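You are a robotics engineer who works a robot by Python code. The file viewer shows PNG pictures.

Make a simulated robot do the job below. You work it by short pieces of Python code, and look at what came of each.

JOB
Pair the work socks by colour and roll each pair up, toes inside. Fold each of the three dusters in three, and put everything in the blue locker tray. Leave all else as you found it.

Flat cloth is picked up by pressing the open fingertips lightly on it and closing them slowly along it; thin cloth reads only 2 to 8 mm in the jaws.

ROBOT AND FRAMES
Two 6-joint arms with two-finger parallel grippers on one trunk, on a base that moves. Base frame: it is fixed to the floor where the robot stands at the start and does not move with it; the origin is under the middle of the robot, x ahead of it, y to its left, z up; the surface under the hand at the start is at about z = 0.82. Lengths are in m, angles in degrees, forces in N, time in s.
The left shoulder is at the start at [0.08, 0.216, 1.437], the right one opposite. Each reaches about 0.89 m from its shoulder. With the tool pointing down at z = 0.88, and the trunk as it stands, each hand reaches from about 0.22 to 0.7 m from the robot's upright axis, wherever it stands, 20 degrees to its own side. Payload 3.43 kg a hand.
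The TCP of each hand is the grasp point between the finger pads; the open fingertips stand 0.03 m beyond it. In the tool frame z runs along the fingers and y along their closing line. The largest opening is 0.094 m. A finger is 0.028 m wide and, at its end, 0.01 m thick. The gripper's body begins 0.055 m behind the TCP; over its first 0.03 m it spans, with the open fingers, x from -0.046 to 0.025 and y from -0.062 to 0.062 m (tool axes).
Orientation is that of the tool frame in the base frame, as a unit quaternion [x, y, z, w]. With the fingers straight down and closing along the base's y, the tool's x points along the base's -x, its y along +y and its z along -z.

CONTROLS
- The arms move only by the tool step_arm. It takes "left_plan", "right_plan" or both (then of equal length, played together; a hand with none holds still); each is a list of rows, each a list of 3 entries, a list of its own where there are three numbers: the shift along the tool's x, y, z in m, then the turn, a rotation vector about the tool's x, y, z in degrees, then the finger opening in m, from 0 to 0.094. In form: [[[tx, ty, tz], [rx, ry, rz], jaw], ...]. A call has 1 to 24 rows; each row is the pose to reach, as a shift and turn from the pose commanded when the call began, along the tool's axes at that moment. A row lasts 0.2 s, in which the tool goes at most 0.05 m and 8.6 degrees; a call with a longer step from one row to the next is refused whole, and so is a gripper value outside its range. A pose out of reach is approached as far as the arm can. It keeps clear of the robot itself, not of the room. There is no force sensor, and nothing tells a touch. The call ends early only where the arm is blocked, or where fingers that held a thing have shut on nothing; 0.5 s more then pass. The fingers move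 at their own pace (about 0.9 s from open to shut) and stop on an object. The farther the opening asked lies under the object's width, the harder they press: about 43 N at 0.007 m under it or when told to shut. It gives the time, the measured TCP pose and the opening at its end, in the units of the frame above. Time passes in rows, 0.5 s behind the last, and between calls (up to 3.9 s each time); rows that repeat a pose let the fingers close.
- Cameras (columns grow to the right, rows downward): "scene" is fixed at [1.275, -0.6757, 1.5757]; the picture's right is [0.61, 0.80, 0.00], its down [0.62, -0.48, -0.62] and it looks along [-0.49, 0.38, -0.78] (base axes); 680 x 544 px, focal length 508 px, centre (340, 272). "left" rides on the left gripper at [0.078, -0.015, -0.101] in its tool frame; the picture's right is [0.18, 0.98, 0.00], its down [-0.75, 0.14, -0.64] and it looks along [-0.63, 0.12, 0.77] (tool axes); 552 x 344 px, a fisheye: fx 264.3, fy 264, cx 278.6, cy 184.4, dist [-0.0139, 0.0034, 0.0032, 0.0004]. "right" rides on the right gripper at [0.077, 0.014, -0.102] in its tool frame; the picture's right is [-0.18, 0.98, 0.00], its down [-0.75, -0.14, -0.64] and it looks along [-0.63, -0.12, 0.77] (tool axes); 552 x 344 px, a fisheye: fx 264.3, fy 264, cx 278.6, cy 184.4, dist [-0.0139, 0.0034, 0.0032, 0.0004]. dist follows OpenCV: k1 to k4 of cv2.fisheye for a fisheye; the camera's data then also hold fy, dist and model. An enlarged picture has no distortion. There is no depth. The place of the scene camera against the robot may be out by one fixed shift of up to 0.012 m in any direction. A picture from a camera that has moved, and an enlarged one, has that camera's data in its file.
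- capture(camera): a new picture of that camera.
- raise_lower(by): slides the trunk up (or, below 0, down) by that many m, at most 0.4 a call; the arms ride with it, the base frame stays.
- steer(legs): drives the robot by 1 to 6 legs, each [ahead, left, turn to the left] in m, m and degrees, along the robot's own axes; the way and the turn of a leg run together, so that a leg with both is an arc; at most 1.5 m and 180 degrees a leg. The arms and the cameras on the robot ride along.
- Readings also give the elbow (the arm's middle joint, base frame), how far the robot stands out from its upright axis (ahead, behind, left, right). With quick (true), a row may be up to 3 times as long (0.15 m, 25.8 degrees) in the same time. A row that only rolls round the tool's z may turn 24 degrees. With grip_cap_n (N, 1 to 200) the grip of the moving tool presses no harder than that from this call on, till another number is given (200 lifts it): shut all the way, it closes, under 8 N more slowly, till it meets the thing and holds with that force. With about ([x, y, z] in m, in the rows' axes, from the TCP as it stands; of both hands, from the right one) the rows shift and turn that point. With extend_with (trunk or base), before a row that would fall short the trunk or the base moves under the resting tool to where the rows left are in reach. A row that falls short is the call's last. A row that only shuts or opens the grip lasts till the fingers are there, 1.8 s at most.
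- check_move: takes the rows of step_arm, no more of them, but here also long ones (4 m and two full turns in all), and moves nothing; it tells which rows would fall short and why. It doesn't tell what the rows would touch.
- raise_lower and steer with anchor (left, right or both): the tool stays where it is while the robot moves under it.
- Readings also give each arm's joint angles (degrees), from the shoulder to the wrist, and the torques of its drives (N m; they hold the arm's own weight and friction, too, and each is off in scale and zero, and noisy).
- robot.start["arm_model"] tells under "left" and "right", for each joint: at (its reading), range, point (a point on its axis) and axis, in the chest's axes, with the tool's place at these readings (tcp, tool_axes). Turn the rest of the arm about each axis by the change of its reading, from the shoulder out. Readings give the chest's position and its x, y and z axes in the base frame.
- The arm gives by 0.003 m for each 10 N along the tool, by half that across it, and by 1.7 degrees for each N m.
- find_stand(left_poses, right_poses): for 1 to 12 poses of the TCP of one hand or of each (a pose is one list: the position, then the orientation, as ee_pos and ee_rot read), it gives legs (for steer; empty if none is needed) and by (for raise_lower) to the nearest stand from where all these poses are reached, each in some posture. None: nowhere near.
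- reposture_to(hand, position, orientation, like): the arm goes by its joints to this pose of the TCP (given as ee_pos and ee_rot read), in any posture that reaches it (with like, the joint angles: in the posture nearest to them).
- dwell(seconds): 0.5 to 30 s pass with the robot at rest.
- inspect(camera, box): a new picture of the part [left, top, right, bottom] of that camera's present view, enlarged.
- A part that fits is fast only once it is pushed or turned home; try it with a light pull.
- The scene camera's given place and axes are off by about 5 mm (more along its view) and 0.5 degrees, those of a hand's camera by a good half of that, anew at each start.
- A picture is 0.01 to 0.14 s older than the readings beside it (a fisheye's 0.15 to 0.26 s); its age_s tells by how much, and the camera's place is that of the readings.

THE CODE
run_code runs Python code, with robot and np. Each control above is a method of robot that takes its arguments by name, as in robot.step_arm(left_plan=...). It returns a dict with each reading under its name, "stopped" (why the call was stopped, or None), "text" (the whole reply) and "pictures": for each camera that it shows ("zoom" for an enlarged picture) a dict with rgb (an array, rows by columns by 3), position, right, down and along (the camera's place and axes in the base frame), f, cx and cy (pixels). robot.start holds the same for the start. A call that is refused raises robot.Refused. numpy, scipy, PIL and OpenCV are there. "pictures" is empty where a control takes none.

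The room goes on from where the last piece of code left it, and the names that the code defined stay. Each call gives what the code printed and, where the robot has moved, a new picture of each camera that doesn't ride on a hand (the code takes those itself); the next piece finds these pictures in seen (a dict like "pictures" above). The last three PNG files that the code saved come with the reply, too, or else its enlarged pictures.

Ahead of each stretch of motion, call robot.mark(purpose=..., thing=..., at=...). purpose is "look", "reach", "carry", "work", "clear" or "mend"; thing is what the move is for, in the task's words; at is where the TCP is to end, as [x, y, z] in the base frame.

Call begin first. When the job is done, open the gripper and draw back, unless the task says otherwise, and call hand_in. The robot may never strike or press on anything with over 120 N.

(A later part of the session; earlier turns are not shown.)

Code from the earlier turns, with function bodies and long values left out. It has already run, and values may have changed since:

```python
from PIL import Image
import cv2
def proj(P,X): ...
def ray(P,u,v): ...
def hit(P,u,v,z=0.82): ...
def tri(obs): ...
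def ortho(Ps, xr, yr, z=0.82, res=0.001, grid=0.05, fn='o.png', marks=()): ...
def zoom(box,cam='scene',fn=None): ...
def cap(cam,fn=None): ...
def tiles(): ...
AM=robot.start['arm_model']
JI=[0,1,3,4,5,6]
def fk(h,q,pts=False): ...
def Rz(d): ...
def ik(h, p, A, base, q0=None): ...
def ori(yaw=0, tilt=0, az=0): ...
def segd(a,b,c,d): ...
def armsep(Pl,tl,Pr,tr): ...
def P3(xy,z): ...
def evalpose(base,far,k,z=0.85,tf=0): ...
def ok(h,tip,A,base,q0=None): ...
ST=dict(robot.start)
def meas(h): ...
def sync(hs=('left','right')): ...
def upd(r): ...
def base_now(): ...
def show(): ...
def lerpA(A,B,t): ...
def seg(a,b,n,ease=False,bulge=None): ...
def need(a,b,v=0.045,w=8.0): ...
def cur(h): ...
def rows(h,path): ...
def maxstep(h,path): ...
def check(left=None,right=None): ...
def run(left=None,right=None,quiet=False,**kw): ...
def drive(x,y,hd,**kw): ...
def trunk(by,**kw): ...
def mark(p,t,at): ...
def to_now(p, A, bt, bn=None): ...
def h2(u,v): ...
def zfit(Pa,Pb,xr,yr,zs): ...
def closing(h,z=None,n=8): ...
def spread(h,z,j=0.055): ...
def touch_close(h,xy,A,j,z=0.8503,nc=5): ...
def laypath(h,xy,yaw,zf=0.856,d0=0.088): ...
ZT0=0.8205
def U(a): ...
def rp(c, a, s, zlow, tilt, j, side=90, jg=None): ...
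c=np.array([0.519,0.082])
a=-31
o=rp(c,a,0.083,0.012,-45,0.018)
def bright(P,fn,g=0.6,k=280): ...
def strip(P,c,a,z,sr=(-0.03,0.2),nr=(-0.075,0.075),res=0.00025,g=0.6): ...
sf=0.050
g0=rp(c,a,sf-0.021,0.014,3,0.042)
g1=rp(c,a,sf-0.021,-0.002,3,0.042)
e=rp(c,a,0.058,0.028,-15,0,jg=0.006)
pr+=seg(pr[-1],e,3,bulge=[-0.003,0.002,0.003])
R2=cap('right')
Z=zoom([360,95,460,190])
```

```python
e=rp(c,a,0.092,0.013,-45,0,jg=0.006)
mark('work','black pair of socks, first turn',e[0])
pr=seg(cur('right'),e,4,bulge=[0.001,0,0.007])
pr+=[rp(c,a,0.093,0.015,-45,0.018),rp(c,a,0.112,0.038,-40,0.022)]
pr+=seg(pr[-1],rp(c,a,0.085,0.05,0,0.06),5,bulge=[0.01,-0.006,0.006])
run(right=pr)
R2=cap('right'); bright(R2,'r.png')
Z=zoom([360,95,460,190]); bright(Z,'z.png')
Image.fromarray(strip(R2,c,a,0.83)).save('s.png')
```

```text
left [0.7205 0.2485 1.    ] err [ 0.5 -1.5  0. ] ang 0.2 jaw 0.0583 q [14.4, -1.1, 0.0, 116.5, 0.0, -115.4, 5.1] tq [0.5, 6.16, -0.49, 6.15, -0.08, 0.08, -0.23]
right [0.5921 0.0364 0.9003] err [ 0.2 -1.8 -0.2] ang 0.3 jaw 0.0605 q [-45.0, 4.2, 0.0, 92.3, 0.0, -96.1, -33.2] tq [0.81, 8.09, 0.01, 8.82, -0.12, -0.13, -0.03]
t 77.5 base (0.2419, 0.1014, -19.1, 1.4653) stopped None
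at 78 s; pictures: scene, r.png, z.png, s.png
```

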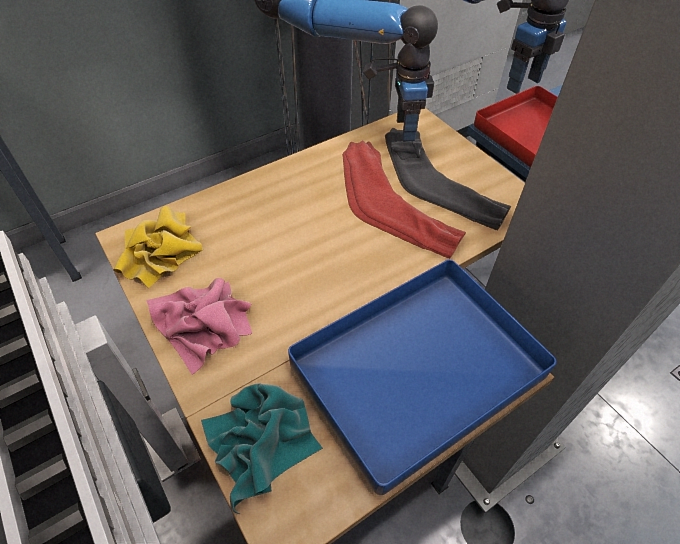

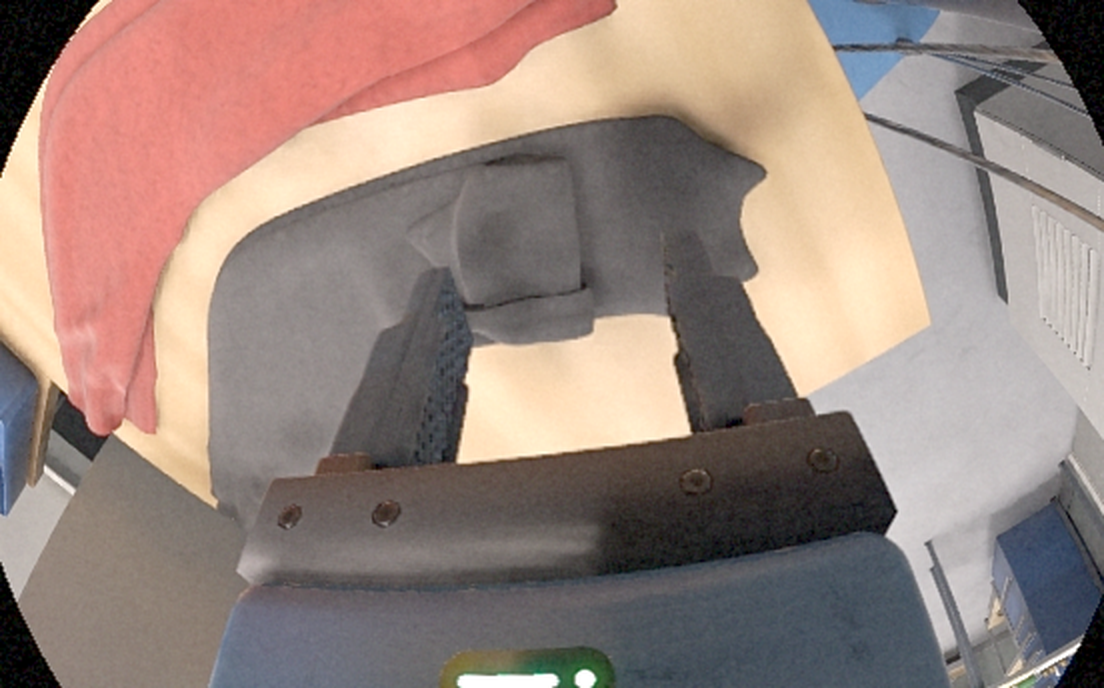

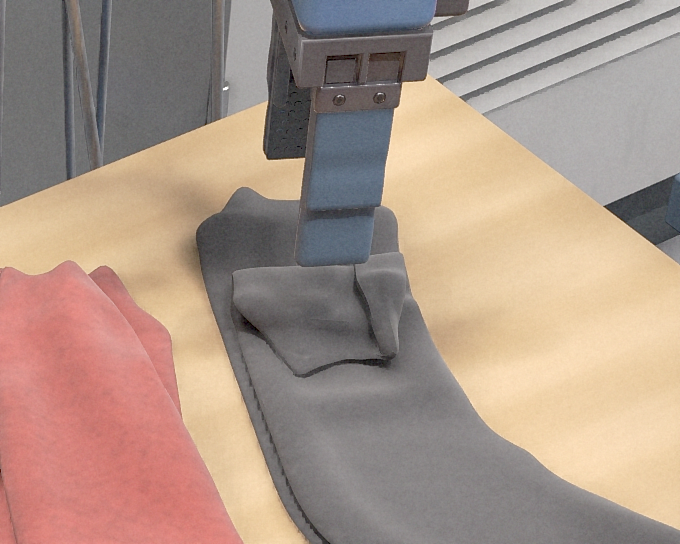

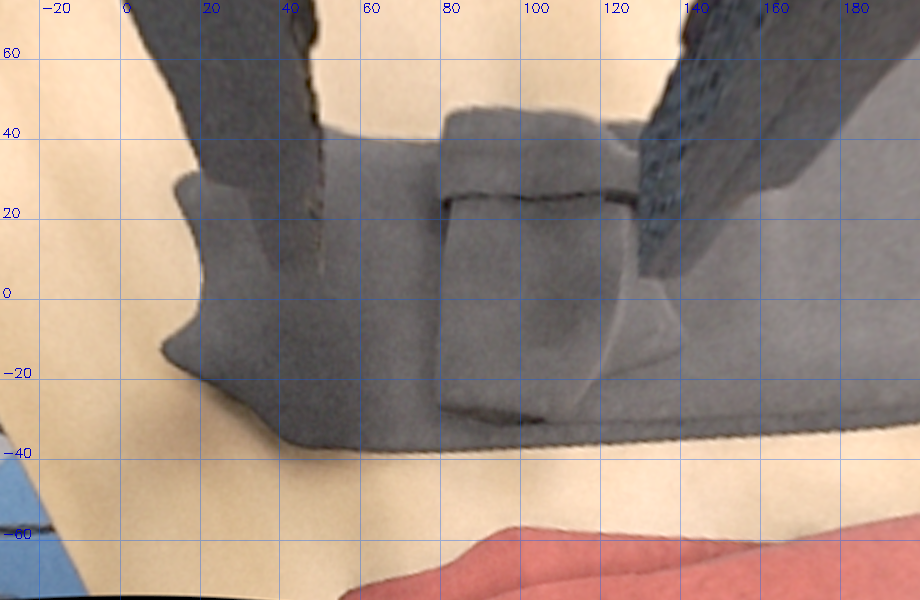

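```python
def shifted(P,d=(0.004,0.004,0.0)):
    Q=dict(P); Q['position']=P['position']+np.array(d); return Q
def sn(X,c,a): return np.array([(X[:2]-c)@U(a),(X[:2]-c)@U(a+90),X[2]-ZT0]).round(4)
for ph,ps in (((765,172),(246,187)),((672,117),(196,236)),((408,236),(302,376)),((565,157),(233,271))):
    X,e=tri([(R2,*h2(*ph)),(shifted(Z),*ps)]); print(sn(X,c,a),np.round(e,4))
```

```text
[ 0.0056 -0.0073 -0.0047] [0.0003 0.0003]
[ 0.0403 -0.0341 -0.0019] [0.0013 0.0013]
[ 0.1426 -0.009   0.0046] [0.0011 0.0011]
[ 0.0793 -0.027   0.0087] [0.0002 0.0002]
at 78 s; pictures: none, as the robot has not moved
```

```python
sf=0.052
g0=rp(c,a,sf-0.021,0.016,3,0.042); g1=rp(c,a,sf-0.021,-0.002,3,0.042)
pr=seg(cur('right'),g0,3,bulge=[-0.008,0.005,0.008])+seg(g0,g1,2)
for j,t in ((0.035,3.5),(0.028,4),(0.021,5),(0.014,6)): pr.append(rp(c,a,sf-j/2,-0.002,t,j))
pr+=[rp(c,a,sf-0.003,-0.002,6,0,jg=0.006)]*2
m=rp(c,a,0.078,0.042,-20,0,jg=0.006)
pr+=seg(pr[-1],m,4,bulge=[-0.005,0.003,0.004])
e=rp(c,a,0.126,0.013,-48,0,jg=0.006)
pr+=seg(m,e,4,bulge=[0.003,-0.002,0.008])
mark('mend','black pair of socks, first turn',e[0])
check(right=pr)
run(right=pr)
R2=cap('right'); bright(R2,'r.png')
Z=zoom([360,95,460,190]); bright(Z,'z.png')
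```

```text
right 19 max step [0.027 7.   ]
right hand would fall short: row 19 (row 19: the arm is stretched; short by 0.013 m and 5.0 degrees; the last pose is in reach with the trunk moved by -0.05 m; with extend_with the robot looks for a place from which the rows are in reach)
!! time_s: 81.9
left_ee_pos: [0.7196, 0.2485, 1.0004]
left_ee_rot: [-0.002, 1.0, 0.0, 0.0]
left_gripper_width: 0.0583
left_joint angles: [14.4, -1.1, 0.0, 116.5, 0.0, -115.4, 5.1]
left_joint torques: [0.59, 7.19, -0.02, 6.01, -0.05, 0.07, -0.24]
left_elbow: [0.418, 0.275, 1.102]
right_ee_pos: [0.6382, 0.0086, 0.8736]
right_ee_rot: [-0.459, 0.809, 0.319, -0.181]
right_gripper_width: 0.0043
right_joint angles: [-26.7, 38.3, 0.0, 23.9, 25.3, -97.7, -56.4]
right_joint torques: [-0.52, 13.22, 0.04, 6.62, 0.07, -0.92, 0.1]
right_elbow: [0.497, -0.097, 1.204]
right hand out of reach, approached as far as the arm can: row 19 (row 19: the arm is stretched; short by 0.013 m and 5.0 degrees)
right joints allow a turn about the tool's z of: [230.0, -110.0]
trunk travel left (down, up): [-0.797, 0.043]
robot x, y, heading: [0.2419, 0.1014, -19.1]
stands out: [0.6, 0.39, 0.36, 0.36]
chest position: [0.2407, 0.1002, 1.4653]
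chest axes: [[0.9435, -0.3315, 0.0004], [0.3315, 0.9435, 0.0002], [-0.0004, 0.0, 1.0]]
left [0.7196 0.2485 1.0004] err [-0.4 -1.5  0.4] ang 0.2 jaw 0.0583 q [14.4, -1.1, 0.0, 116.5, 0.0, -115.4, 5.1] tq [0.59, 7.19, -0.02, 6.01, -0.05, 0.07, -0.24]
right [0.6382 0.0086 0.8736] err [-7.9  3.  10.4] ang 5.0 jaw 0.0043 q [-26.7, 38.3, 0.0, 23.9, 25.3, -97.7, -56.4] tq [-0.52, 13.22, 0.04, 6.62, 0.07, -0.92, 0.1]
t 81.9 base (0.2419, 0.1014, -19.1, 1.4653) stopped None
at 82 s; pictures: scene, r.png, z.png
```

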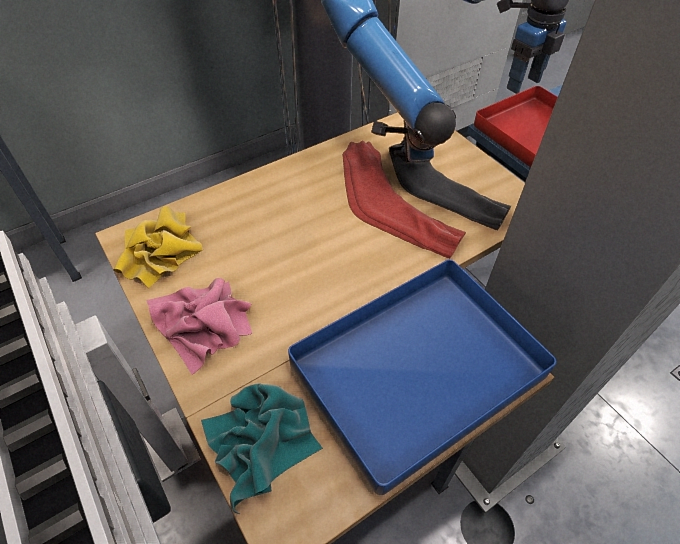

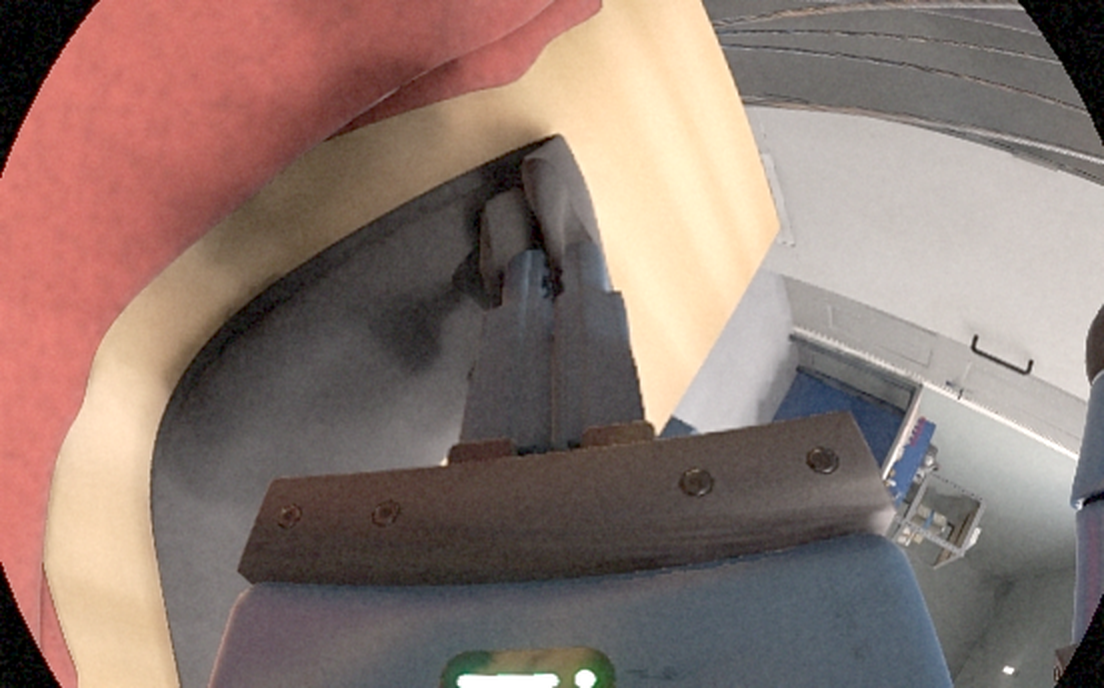

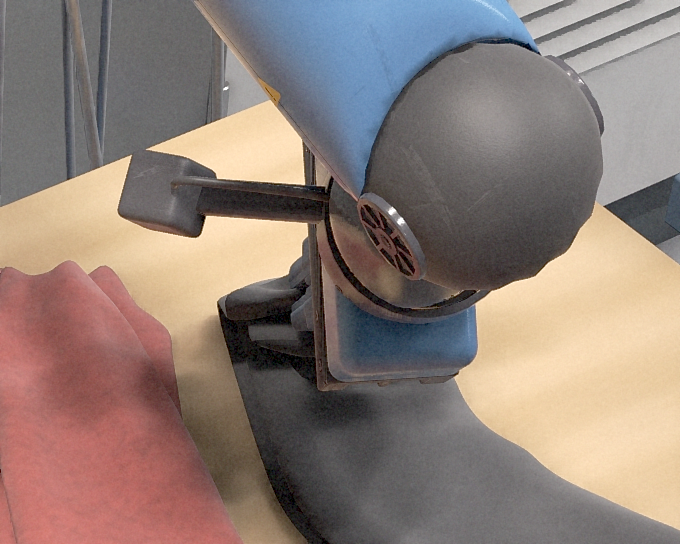

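```python
for h in AM: AM[h]['range'][3][0]=25.0
def qnow(h): return np.array([ST[h+'_joint angles'][i] for i in JI],float)
def feas(h,path,base=None,verbose=True):
    base=base or base_now(); q=qnow(h); bad=[]
    for i,(p,A,j) in enumerate(path):
        q,e,P=ik(h,p,A,base,q)
        if e>0.0015: bad.append((i,round(e,4),q.round().tolist()))
    if bad and verbose: print('not feasible',h,bad)
    return not bad
def maxback(h,c,a,s,base,side=90,j=0.02):
    q=None; best=None
    for t in range(0,-56,-5):
        p,A,_=rp(c,a,s,0.012,t,j,side)
        q,e,P=ik(h,p,A,base,q if q is not None else np.array([0,20,70,0,-90,-60 if side>0 else 60.]))
        if e<0.001: best=t
        elif best is not None: break
    return best
b=base_now()
heel=c+0.2*U(a); print(heel)
for cz in (1.465,1.43,1.40,1.37,1.34):
    bb=b[:3]+(cz,)
    print(cz,'R foot',[maxback('right',c,a,s,bb) for s in (0.13,0.16,0.2)],'R leg',[maxback('right',heel,22,s,bb) for s in (0.0,0.06,0.12,0.18)],'L leg',[maxback('left',heel,22,s,bb,-90) for s in (0.0,0.06,0.12,0.18)])
```

```text
[ 0.69043346 -0.02100761]
1.465 R foot [-40, -35, -25] R leg [-20, -5, None, None] L leg [-40, -30, -20, -10]
1.43 R foot [-45, -40, -30] R leg [-25, -10, 0, None] L leg [-50, -40, -25, -15]
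1.4 R foot [-50, -45, -35] R leg [-30, -15, 0, None] L leg [-55, -45, -30, -20]
1.37 R foot [-20, -20, -40] R leg [-35, -20, -5, None] L leg [-55, -50, -35, -25]
1.34 R foot [-5, -10, -15] R leg [-10, -25, -10, None] L leg [-15, -20, -40, -30]
at 82 s; pictures: none, as the robot has not moved
```

```python
mark('work','black pair of socks, first turn',rp(c,a,0.13,0.012,-48,0)[0])
trunk(-0.065,anchor='right')
e=rp(c,a,0.130,0.012,-47,0,jg=0.006)
pr=seg(cur('right'),e,2)+[rp(c,a,0.131,0.012,-47,0.018),rp(c,a,0.145,0.016,-44,0.02),rp(c,a,0.165,0.028,-38,0.024)]
pr+=seg(pr[-1],rp(c,a,0.135,0.05,0,0.055),5,bulge=[0.01,-0.006,0.008])
if feas('right',pr): run(right=pr)
R2=cap('right'); bright(R2,'r.png')
Z=zoom([365,110,465,200]); bright(Z,'z.png')
Image.fromarray(strip(R2,c,a,0.832,sr=(0.02,0.25))).save('s.png')
```

```text
left [0.7201 0.2486 0.9434] err [0. 0. 0.] ang 0.0 jaw 0.0583 q [14.4, -1.0, 0.0, 116.6, 0.0, -115.5, 5.1] tq [0.59, 7.85, 0.14, 6.12, -0.11, 0.01, -0.24]
right [0.6387 0.0091 0.8732] err [0. 0. 0.] ang 0.0 jaw 0.0043 q [-26.7, 29.4, 0.0, 51.4, 27.9, -114.3, -47.8] tq [0.19, 13.21, 0.4, 7.63, 0.23, -0.83, 0.02]
t 83.3 base (0.2419, 0.1014, -19.1, 1.4078) stopped None
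left [0.7205 0.2487 0.9432] err [ 0.4  0.1 -0.2] ang 0.0 jaw 0.0583 q [14.5, -1.0, 0.0, 116.5, 0.0, -115.4, 5.1] tq [0.11, 6.58, -0.13, 6.03, -0.14, 0.14, -0.24]
right [0.6344 0.012  0.8997] err [-0.3 -0.5 -0.8] ang 0.2 jaw 0.0552 q [-39.5, 9.7, 0.0, 95.6, -0.2, -105.1, -39.0] tq [0.66, 9.17, 0.09, 8.69, -0.15, -0.16, -0.04]
t 85.8 base (0.2419, 0.1014, -19.1, 1.4083) stopped None
at 86 s; pictures: scene, r.png, z.png, s.png
```

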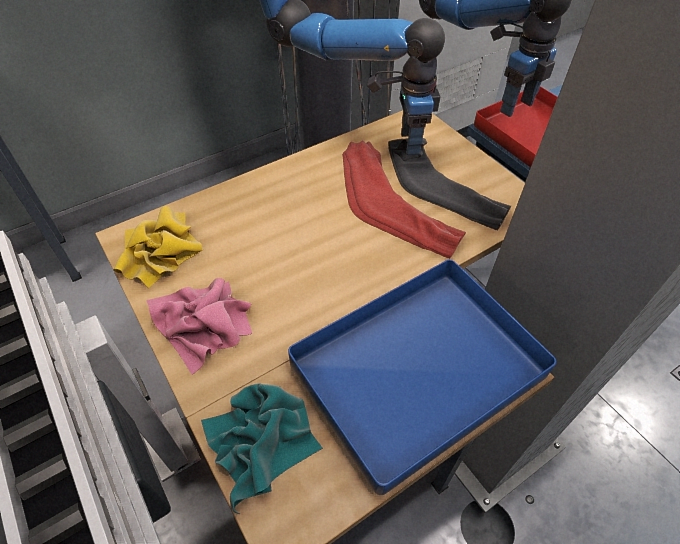

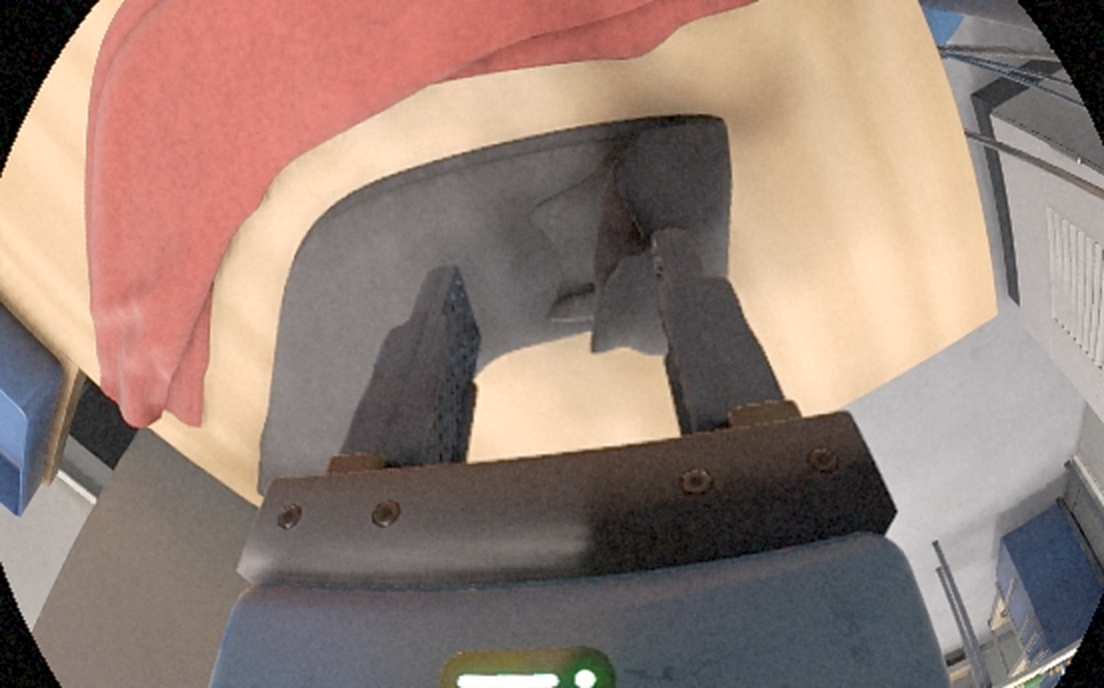

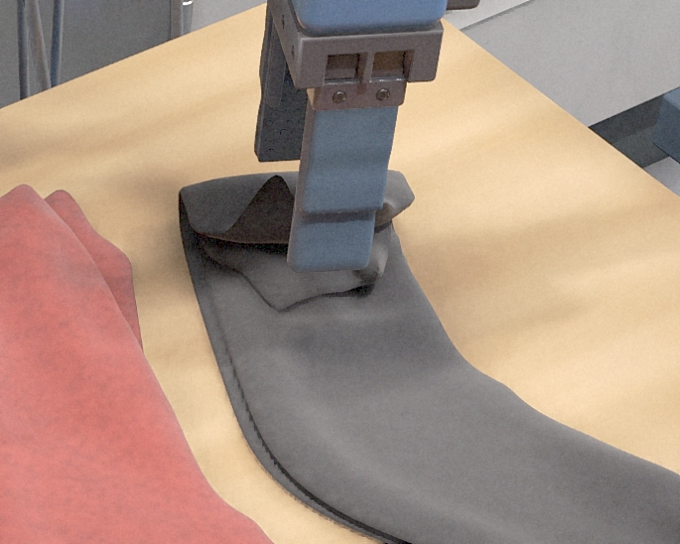

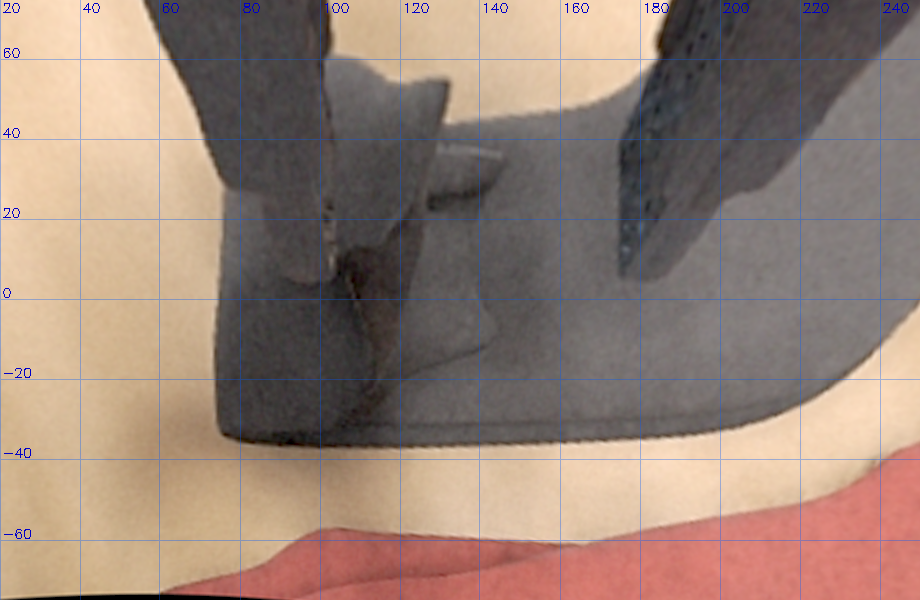

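```python
def rr(c,a,sr,zlow,tilt,j,side=90,jg=None):
    # placed by the inner tip corner of the rear finger
    jg=j if jg is None else jg
    return rp(c,a,sr+jg/2*np.cos(np.radians(tilt)),zlow,tilt,j,side,jg)
c1=c+0.004*U(a+90)
g0=rr(c1,a,0.050,0.042,14,0.042); g1=rr(c1,a,0.062,0.018,18,0.042); g2=rr(c1,a,0.067,-0.0012,18,0.042)
pr=seg(cur('right'),g0,3,bulge=[0,0,0.012])+seg(g0,g1,2)+seg(g1,g2,2)
for j,t in ((0.034,19),(0.026,21),(0.018,23)): pr.append(rr(c1,a,0.107-j*np.cos(np.radians(t)),-0.0012,t,j))
pr+=[rr(c1,a,0.096,-0.0012,24,0,jg=0.012)]*2
m=rp(c1,a,0.118,0.036,-8,0,jg=0.012)
pr+=seg(pr[-1],m,4,bulge=[-0.003,0.002,0.004])
mark('work','black pair of socks, second turn',m[0])
if feas('right',pr): run(right=pr)
R2=cap('right'); bright(R2,'r.png')
Z=zoom([365,110,465,200]); bright(Z,'z.png')
```

```text
left [0.7198 0.249  0.9432] err [-0.3  0.4 -0.2] ang 0.0 jaw 0.0583 q [14.5, -1.1, 0.0, 116.5, 0.0, -115.4, 5.1] tq [0.36, 7.0, -0.05, 5.87, -0.04, 0.12, -0.2]
right [0.6252 0.0224 0.8883] err [-0.6 -0.1 -0.1] ang 0.2 jaw 0.0062 q [-38.1, 11.7, 0.0, 90.4, 6.3, -107.3, -38.7] tq [0.71, 9.15, 0.01, 8.93, -0.09, -0.14, 0.05]
t 89.9 base (0.2419, 0.1014, -19.1, 1.4083) stopped None
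at 90 s; pictures: scene, r.png, z.png
```

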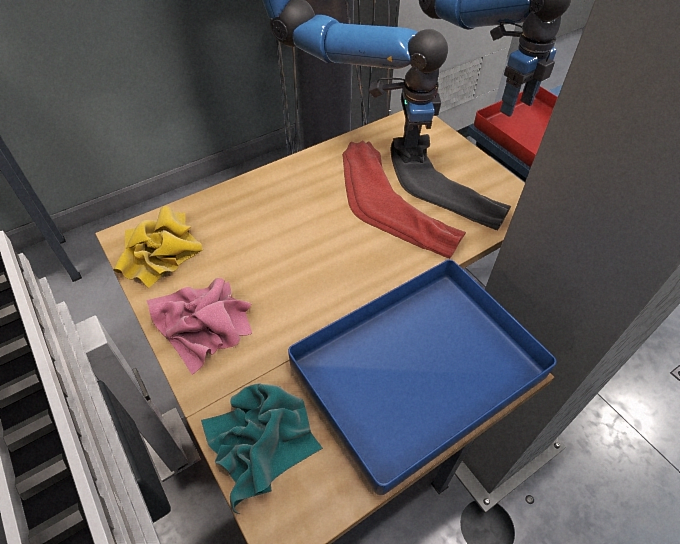

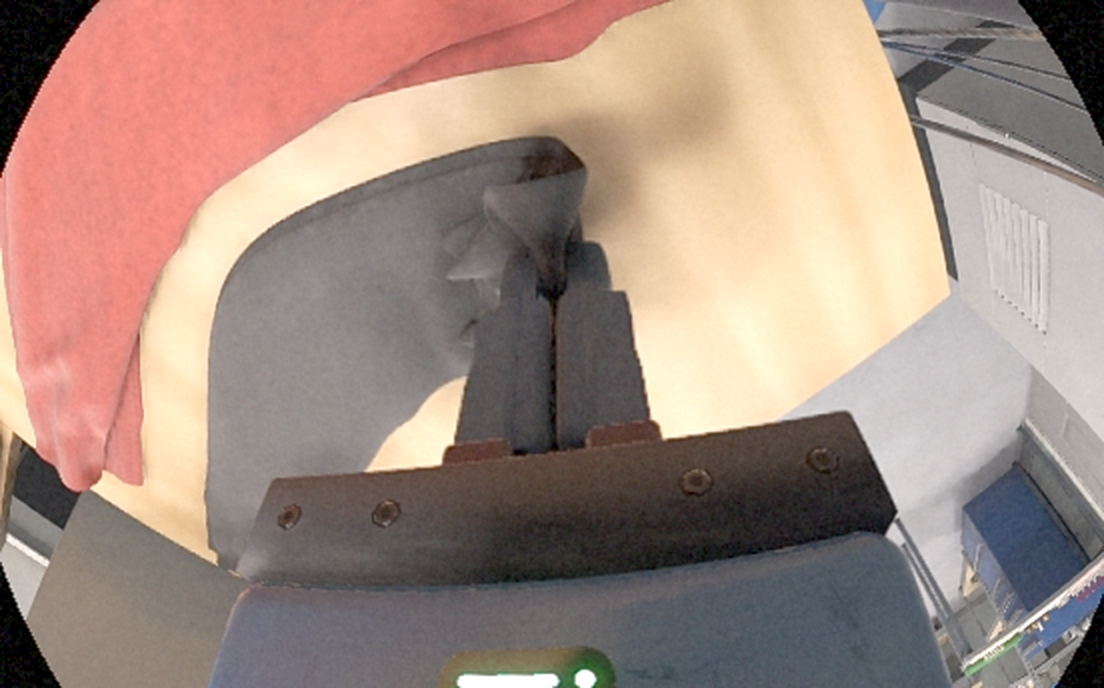

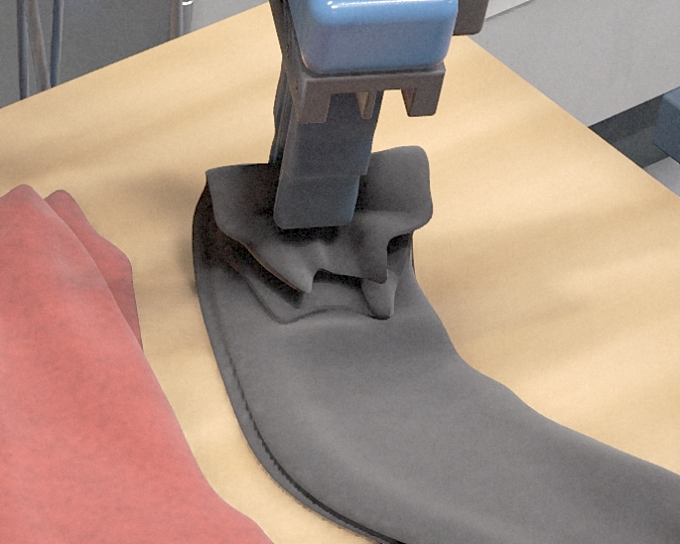

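```python
a2=a+8
c2=c1+0.118*U(a)+0.0*U(a+90)
m=rp(c2,a+4,0.026,0.036,-36,0,jg=0.008)
e=rp(c2,a2,0.052,0.013,-42,0,jg=0.008)
pr=seg(cur('right'),m,4,bulge=[0,0,0.005])+seg(m,e,3,bulge=[0.003,-0.001,0.002])
mark('work','black pair of socks, second turn',e[0])
if feas('right',pr): run(right=pr)
R2=cap('right'); bright(R2,'r.png')
Z=zoom([365,110,465,200]); bright(Z,'z.png')
```

```text
not feasible right [(6, np.float64(0.0093), [-26.0, 44.0, 25.0, 20.0, -104.0, -61.0])]
at 90 s; pictures: r.png, z.png
```

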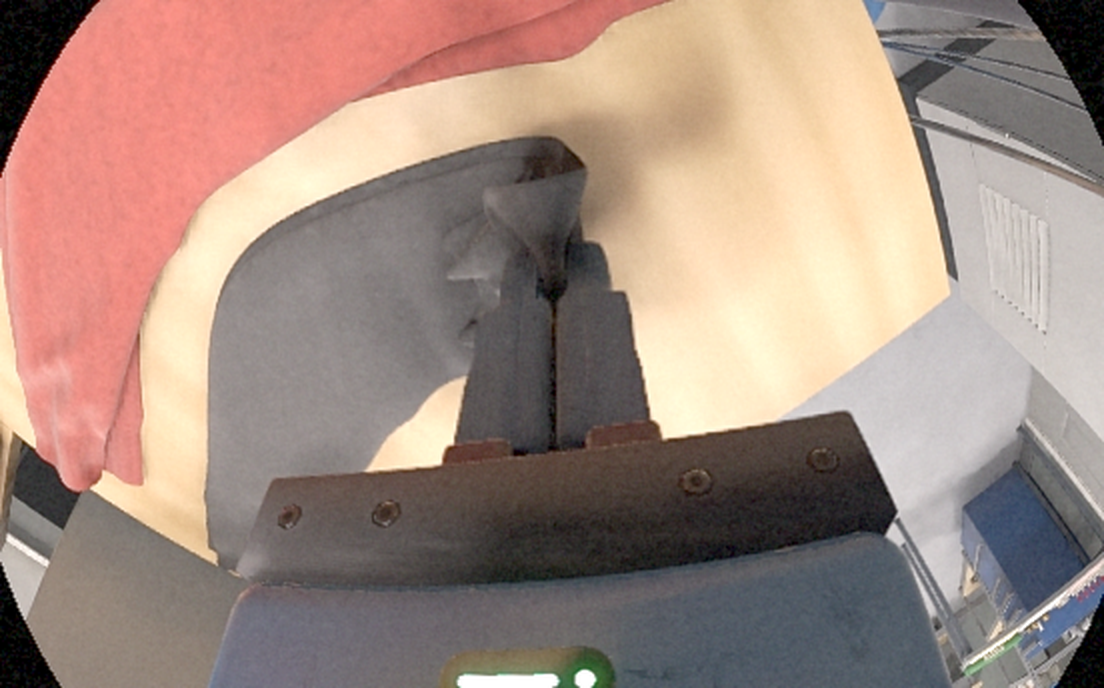

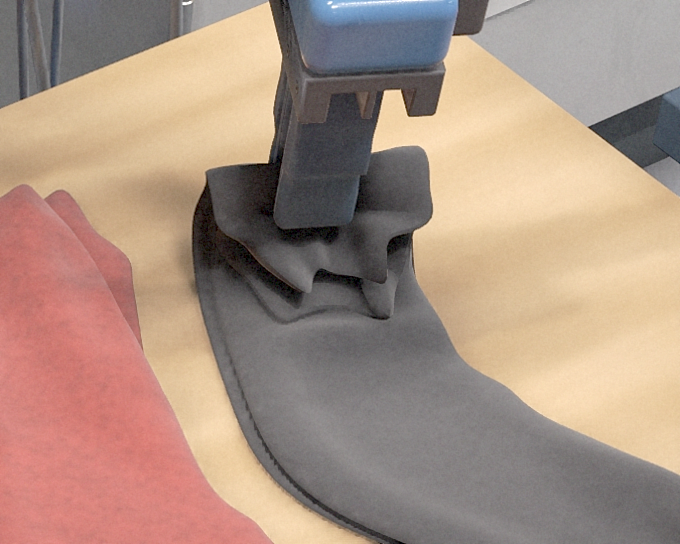

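```python
m=rp(c2,a+4,0.026,0.036,-36,0,jg=0.008)
e=rp(c2,a2,0.054,0.012,-36,0,jg=0.008)
pr=seg(cur('right'),m,4,bulge=[0,0,0.005])+seg(m,e,3,bulge=[0.003,-0.001,0.002])
if feas('right',pr): run(right=pr)
R2=cap('right'); bright(R2,'r.png')
Z=zoom([365,110,465,200]); bright(Z,'z.png')
```

```text
left [0.7206 0.2489 0.9427] err [ 0.5  0.3 -0.7] ang 0.0 jaw 0.0583 q [14.5, -1.1, 0.0, 116.5, 0.0, -115.4, 5.1] tq [0.92, 7.72, 0.03, 5.59, -0.07, 0.0, -0.14]
right [ 0.6884 -0.0041  0.8645] err [ 0.3 -0.8 -0.5] ang 0.3 jaw 0.0059 q [-27.4, 41.9, 0.0, 30.1, 18.2, -103.6, -59.7] tq [0.5, 14.06, 0.18, 7.18, -0.01, -0.65, 0.03]
t 91.9 base (0.2419, 0.1014, -19.1, 1.4083) stopped None
at 92 s; pictures: scene, r.png, z.png
```

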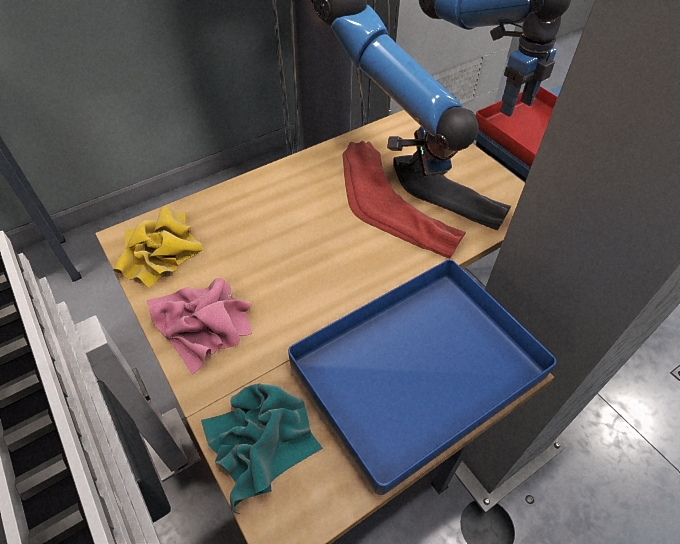

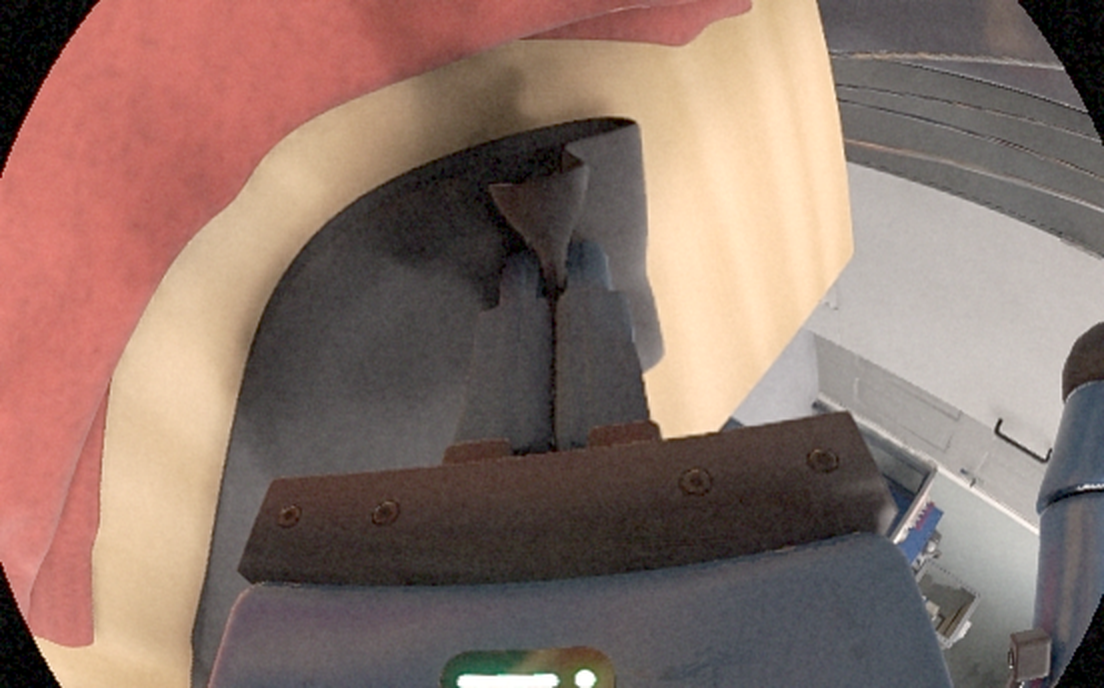

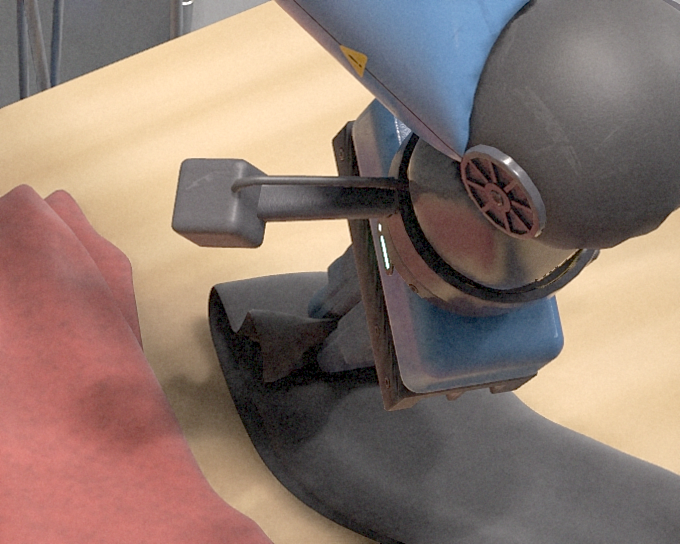

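```python
pr=[rp(c2,a2,0.058,0.009,-34,0.02),rp(c2,a2,0.070,0.009,-28,0.028),rp(c2,a2,0.082,0.018,-21,0.032)]
pr+=seg(pr[-1],rp(c2,a2+5,0.06,0.05,0,0.055),4,bulge=[0.008,-0.003,0.008])
mark('work','black pair of socks, third turn',pr[-1][0])
if feas('right',pr): run(right=pr)
R2=cap('right'); bright(R2,'r.png')
Z=zoom([370,125,470,215]); bright(Z,'z.png')
Image.fromarray(strip(R2,c2,a2,0.835,sr=(-0.04,0.19))).save('s.png')
```

```text
left [0.7197 0.2489 0.9433] err [-0.4  0.3 -0.1] ang 0.0 jaw 0.0583 q [14.5, -1.0, 0.0, 116.5, 0.0, -115.4, 5.1] tq [0.29, 6.61, 0.04, 6.16, -0.09, 0.12, -0.22]
right [0.6788 0.006  0.9004] err [-0.5 -0.1 -0.1] ang 0.4 jaw 0.0555 q [-36.8, 16.1, 0.0, 86.8, -0.3, -102.7, -54.4] tq [0.78, 11.15, 0.21, 8.81, -0.15, -0.01, 0.0]
t 94.2 base (0.2419, 0.1014, -19.1, 1.4083) stopped None
at 94 s; pictures: scene, r.png, z.png, s.png
```

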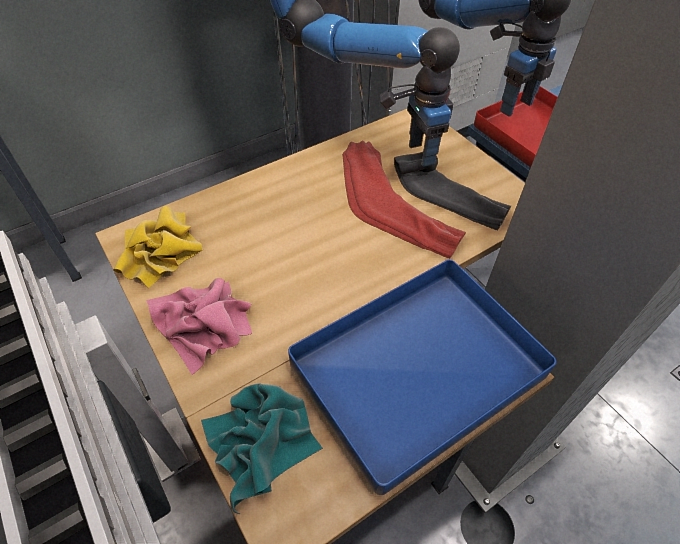

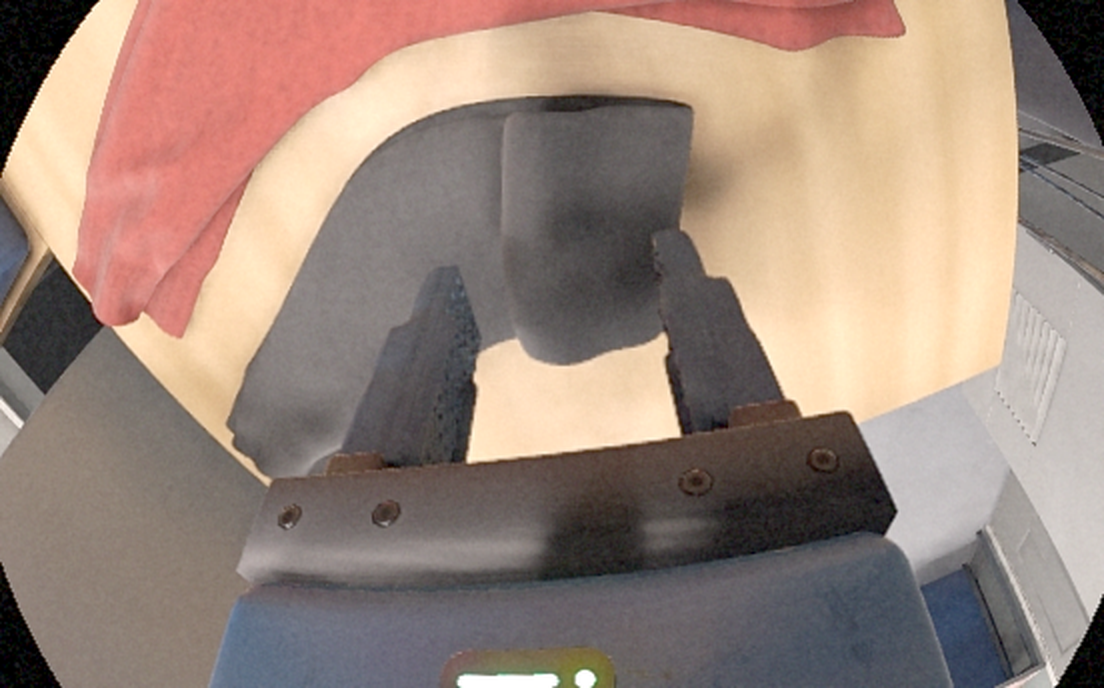

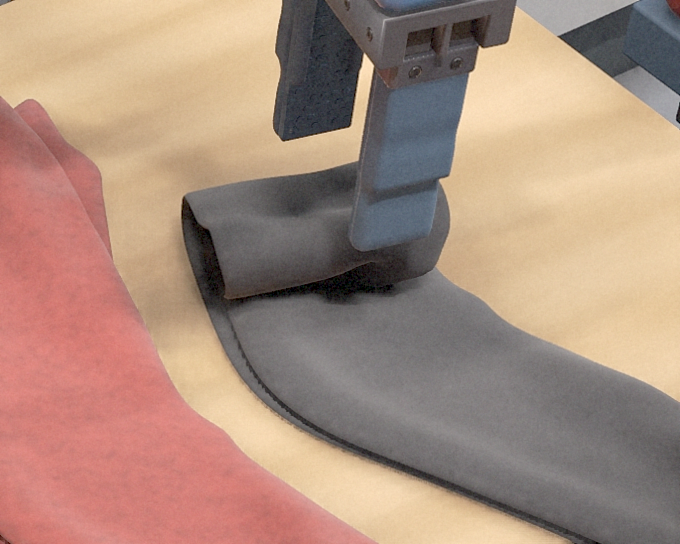

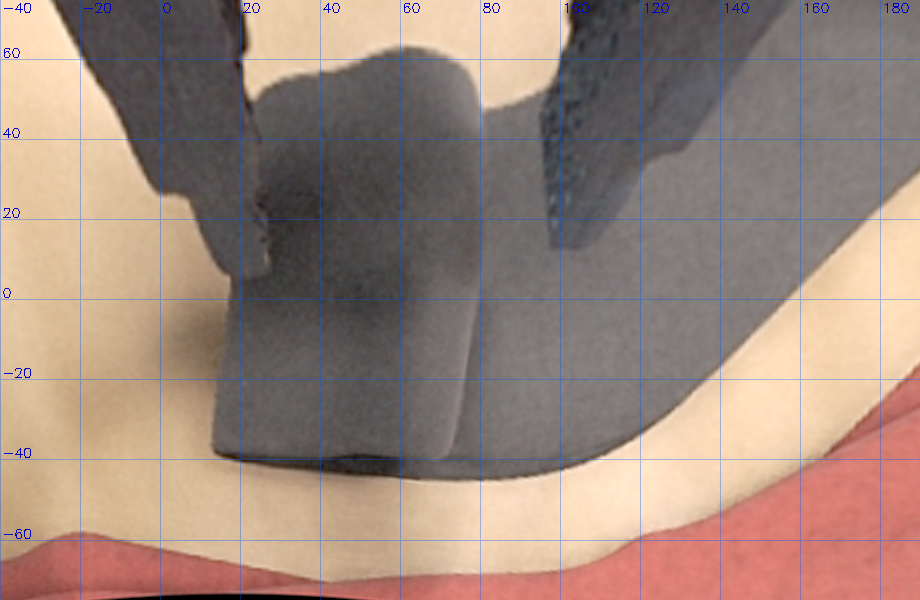

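```python
a3=-27; c3=c2+0.017*U(a2)+0.006*U(a2+90)   # rear edge of the packet
h0=rr(c3,a3,0.0,0.045,12,0.052,side=-90)
pl=seg(cur('left'),h0,16,bulge=[0.0,0.03,0.02])
pr=seg(cur('right'),(np.array([0.55,-0.22,0.93]),ori(57,5,-31),0.05),10,True,bulge=[0,0,0.02])
mark('reach','black pair of socks, third turn',h0[0])
check(pl,pr+[pr[-1]]*6)
if feas('left',pl) and feas('right',pr): run(pl,pr)
L2=cap('left'); bright(L2,'l.png')
Z=zoom([370,125,470,215]); bright(Z,'z.png')
Image.fromarray(strip(L2,c3,a3,0.835,sr=(-0.04,0.19))).save('s.png')
```

```text
left 16 max step [0.023 7.351]
right 16 max step [0.033 1.96 ]
every row is in reach
left [0.6568 0.0161 0.9009] err [-0.5  1.3 -1.4] ang 0.6 jaw 0.0524 q [-27.2, -2.8, 0.0, 109.7, -4.3, -95.5, -71.7] tq [0.01, 6.97, 0.06, 6.03, -0.17, 0.43, -0.21]
right [ 0.55   -0.2205  0.9294] err [ 0.  -0.5 -0.6] ang 0.2 jaw 0.0493 q [-3.6, -6.8, 0.0, 119.7, -1.4, -108.1, -73.4] tq [0.18, 5.05, 0.07, 8.9, -0.21, 0.1, -0.01]
t 98.5 base (0.2419, 0.1014, -19.1, 1.4083) stopped None
at 98 s; pictures: scene, l.png, z.png, s.png
```

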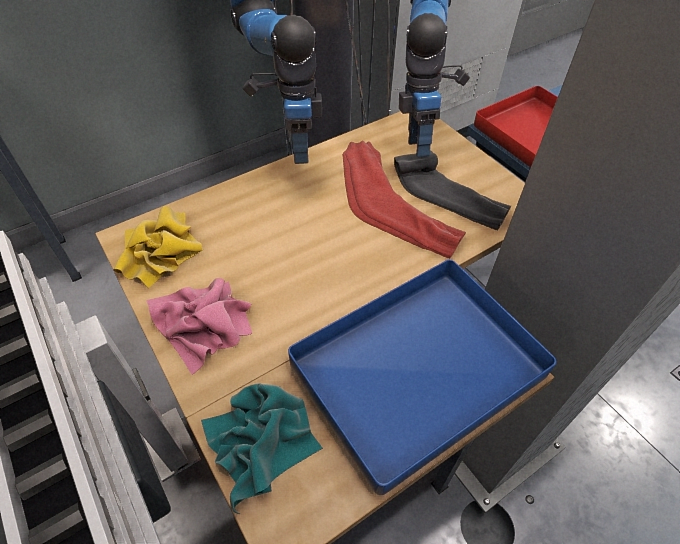

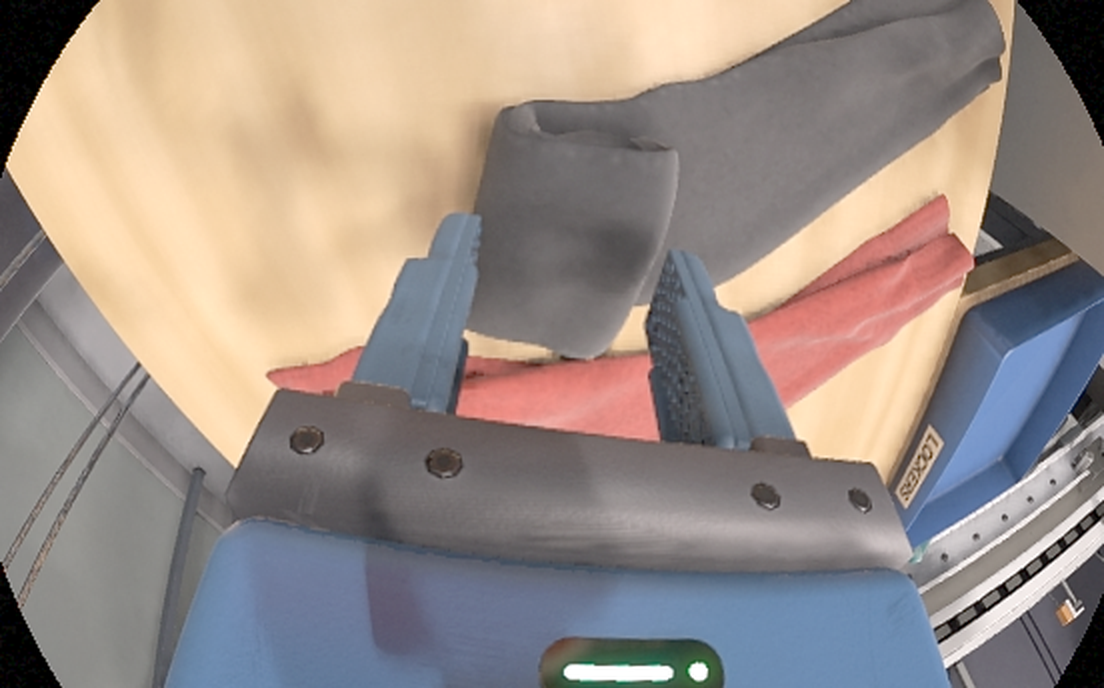

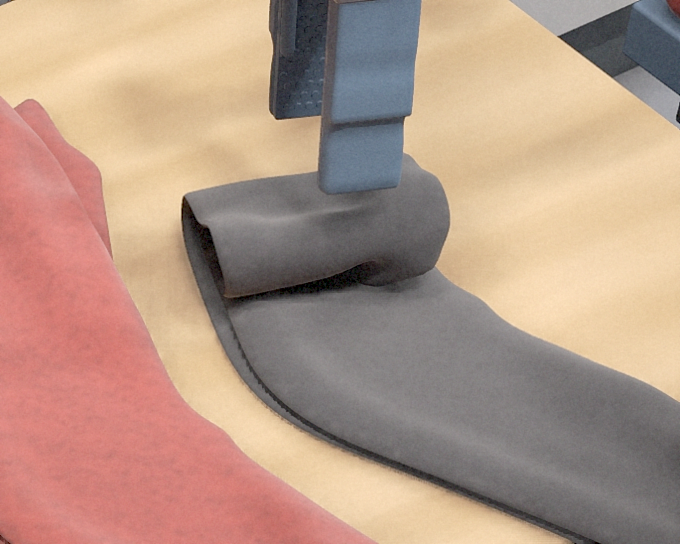

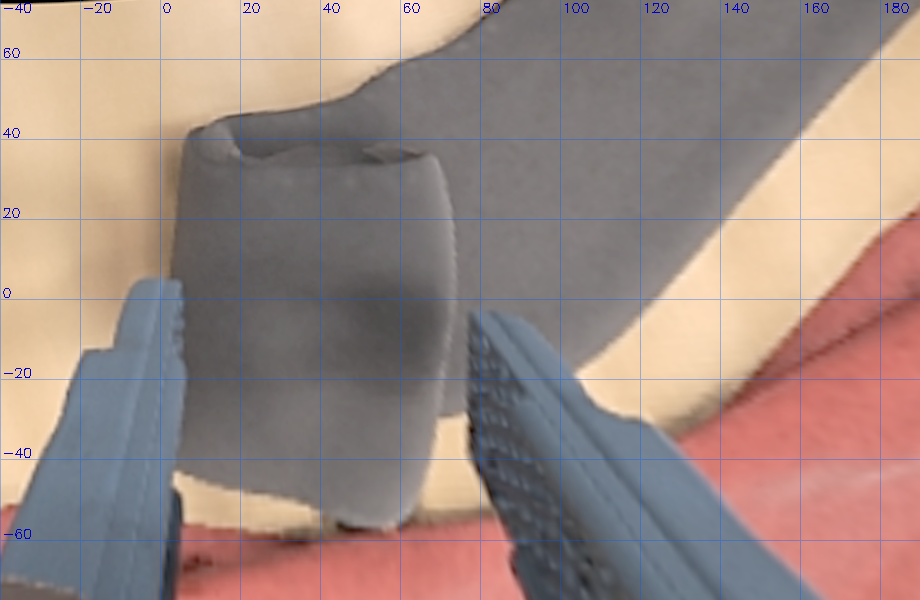

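```python
def tumble(h,c,a,W,H,da,side,t0=25,t1=-45,j0=0.052,jg=0.012,adv=0.008,lift=0.04,zend=0.014,dn=0.0):
    # c: middle of the packet's rear edge, W its length, H its height; da: turn of the roll's direction
    pa=[]
    g1=rr(c,a,-0.010,0.022,t0-4,j0,side); g2=rr(c,a,-0.006,-0.0012,t0,j0,side)
    pa+=seg(cur(h),g1,max(2,need(cur(h),g1,0.025)))+seg(g1,g2,2)
    sf=-0.006+j0*np.cos(np.radians(t0))
    for j in np.linspace(j0,0.02,5)[1:]: pa.append(rr(c,a,sf-j*np.cos(np.radians(t0)),-0.0012,t0,j,side))
    pa+=[rr(c,a,sf-jg*np.cos(np.radians(t0)),-0.0012,t0,0,side,jg=jg)]*2
    p0=c+(sf-jg/2)*U(a)
    cen=c+W/2*U(a)+(W+0.004)*np.cos(np.radians(da/2))*U(a+da/2)+dn*U(a+da+90)
    p1=cen+adv*U(a+da)
    n=int(np.ceil(np.hypot(t0-t1,da)/7.6)); pb=[]
    for t in np.linspace(0,1,n+1)[1:]:
        w=0.5*t+0.5*(1-np.cos(np.pi*t))/2
        z=zend*t+lift*np.sin(np.pi*t)**0.9*0.85 if t<1 else zend
        pb.append(rp(p0+(p1-p0)*w,a+da*t,0,z,t0+(t1-t0)*t,0,side,jg=jg))
    return pa,pb,p1,cen
pa,pb,p1,cen=tumble('left',c3,a3,0.064,0.03,32,-90,t1=-48)
mark('work','black pair of socks, third turn',pb[-1][0])
print(len(pa),len(pb),maxstep('left',pa+pb))
if feas('left',pa+pb): run(left=pa+pb)
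L2=cap('left'); bright(L2,'l.png')
Z=zoom([380,130,490,225]); bright(Z,'z.png')
```

```text
10 11 (np.float64(0.014414638622876907), np.float64(7.245320452608388))
not feasible left [(19, np.float64(0.0054), [-10.0, 45.0, 25.0, 20.0, -105.0, -60.0]), (20, np.float64(0.0253), [-8.0, 44.0, 25.0, 24.0, -105.0, -59.0])]
at 98 s; pictures: l.png, z.png
```

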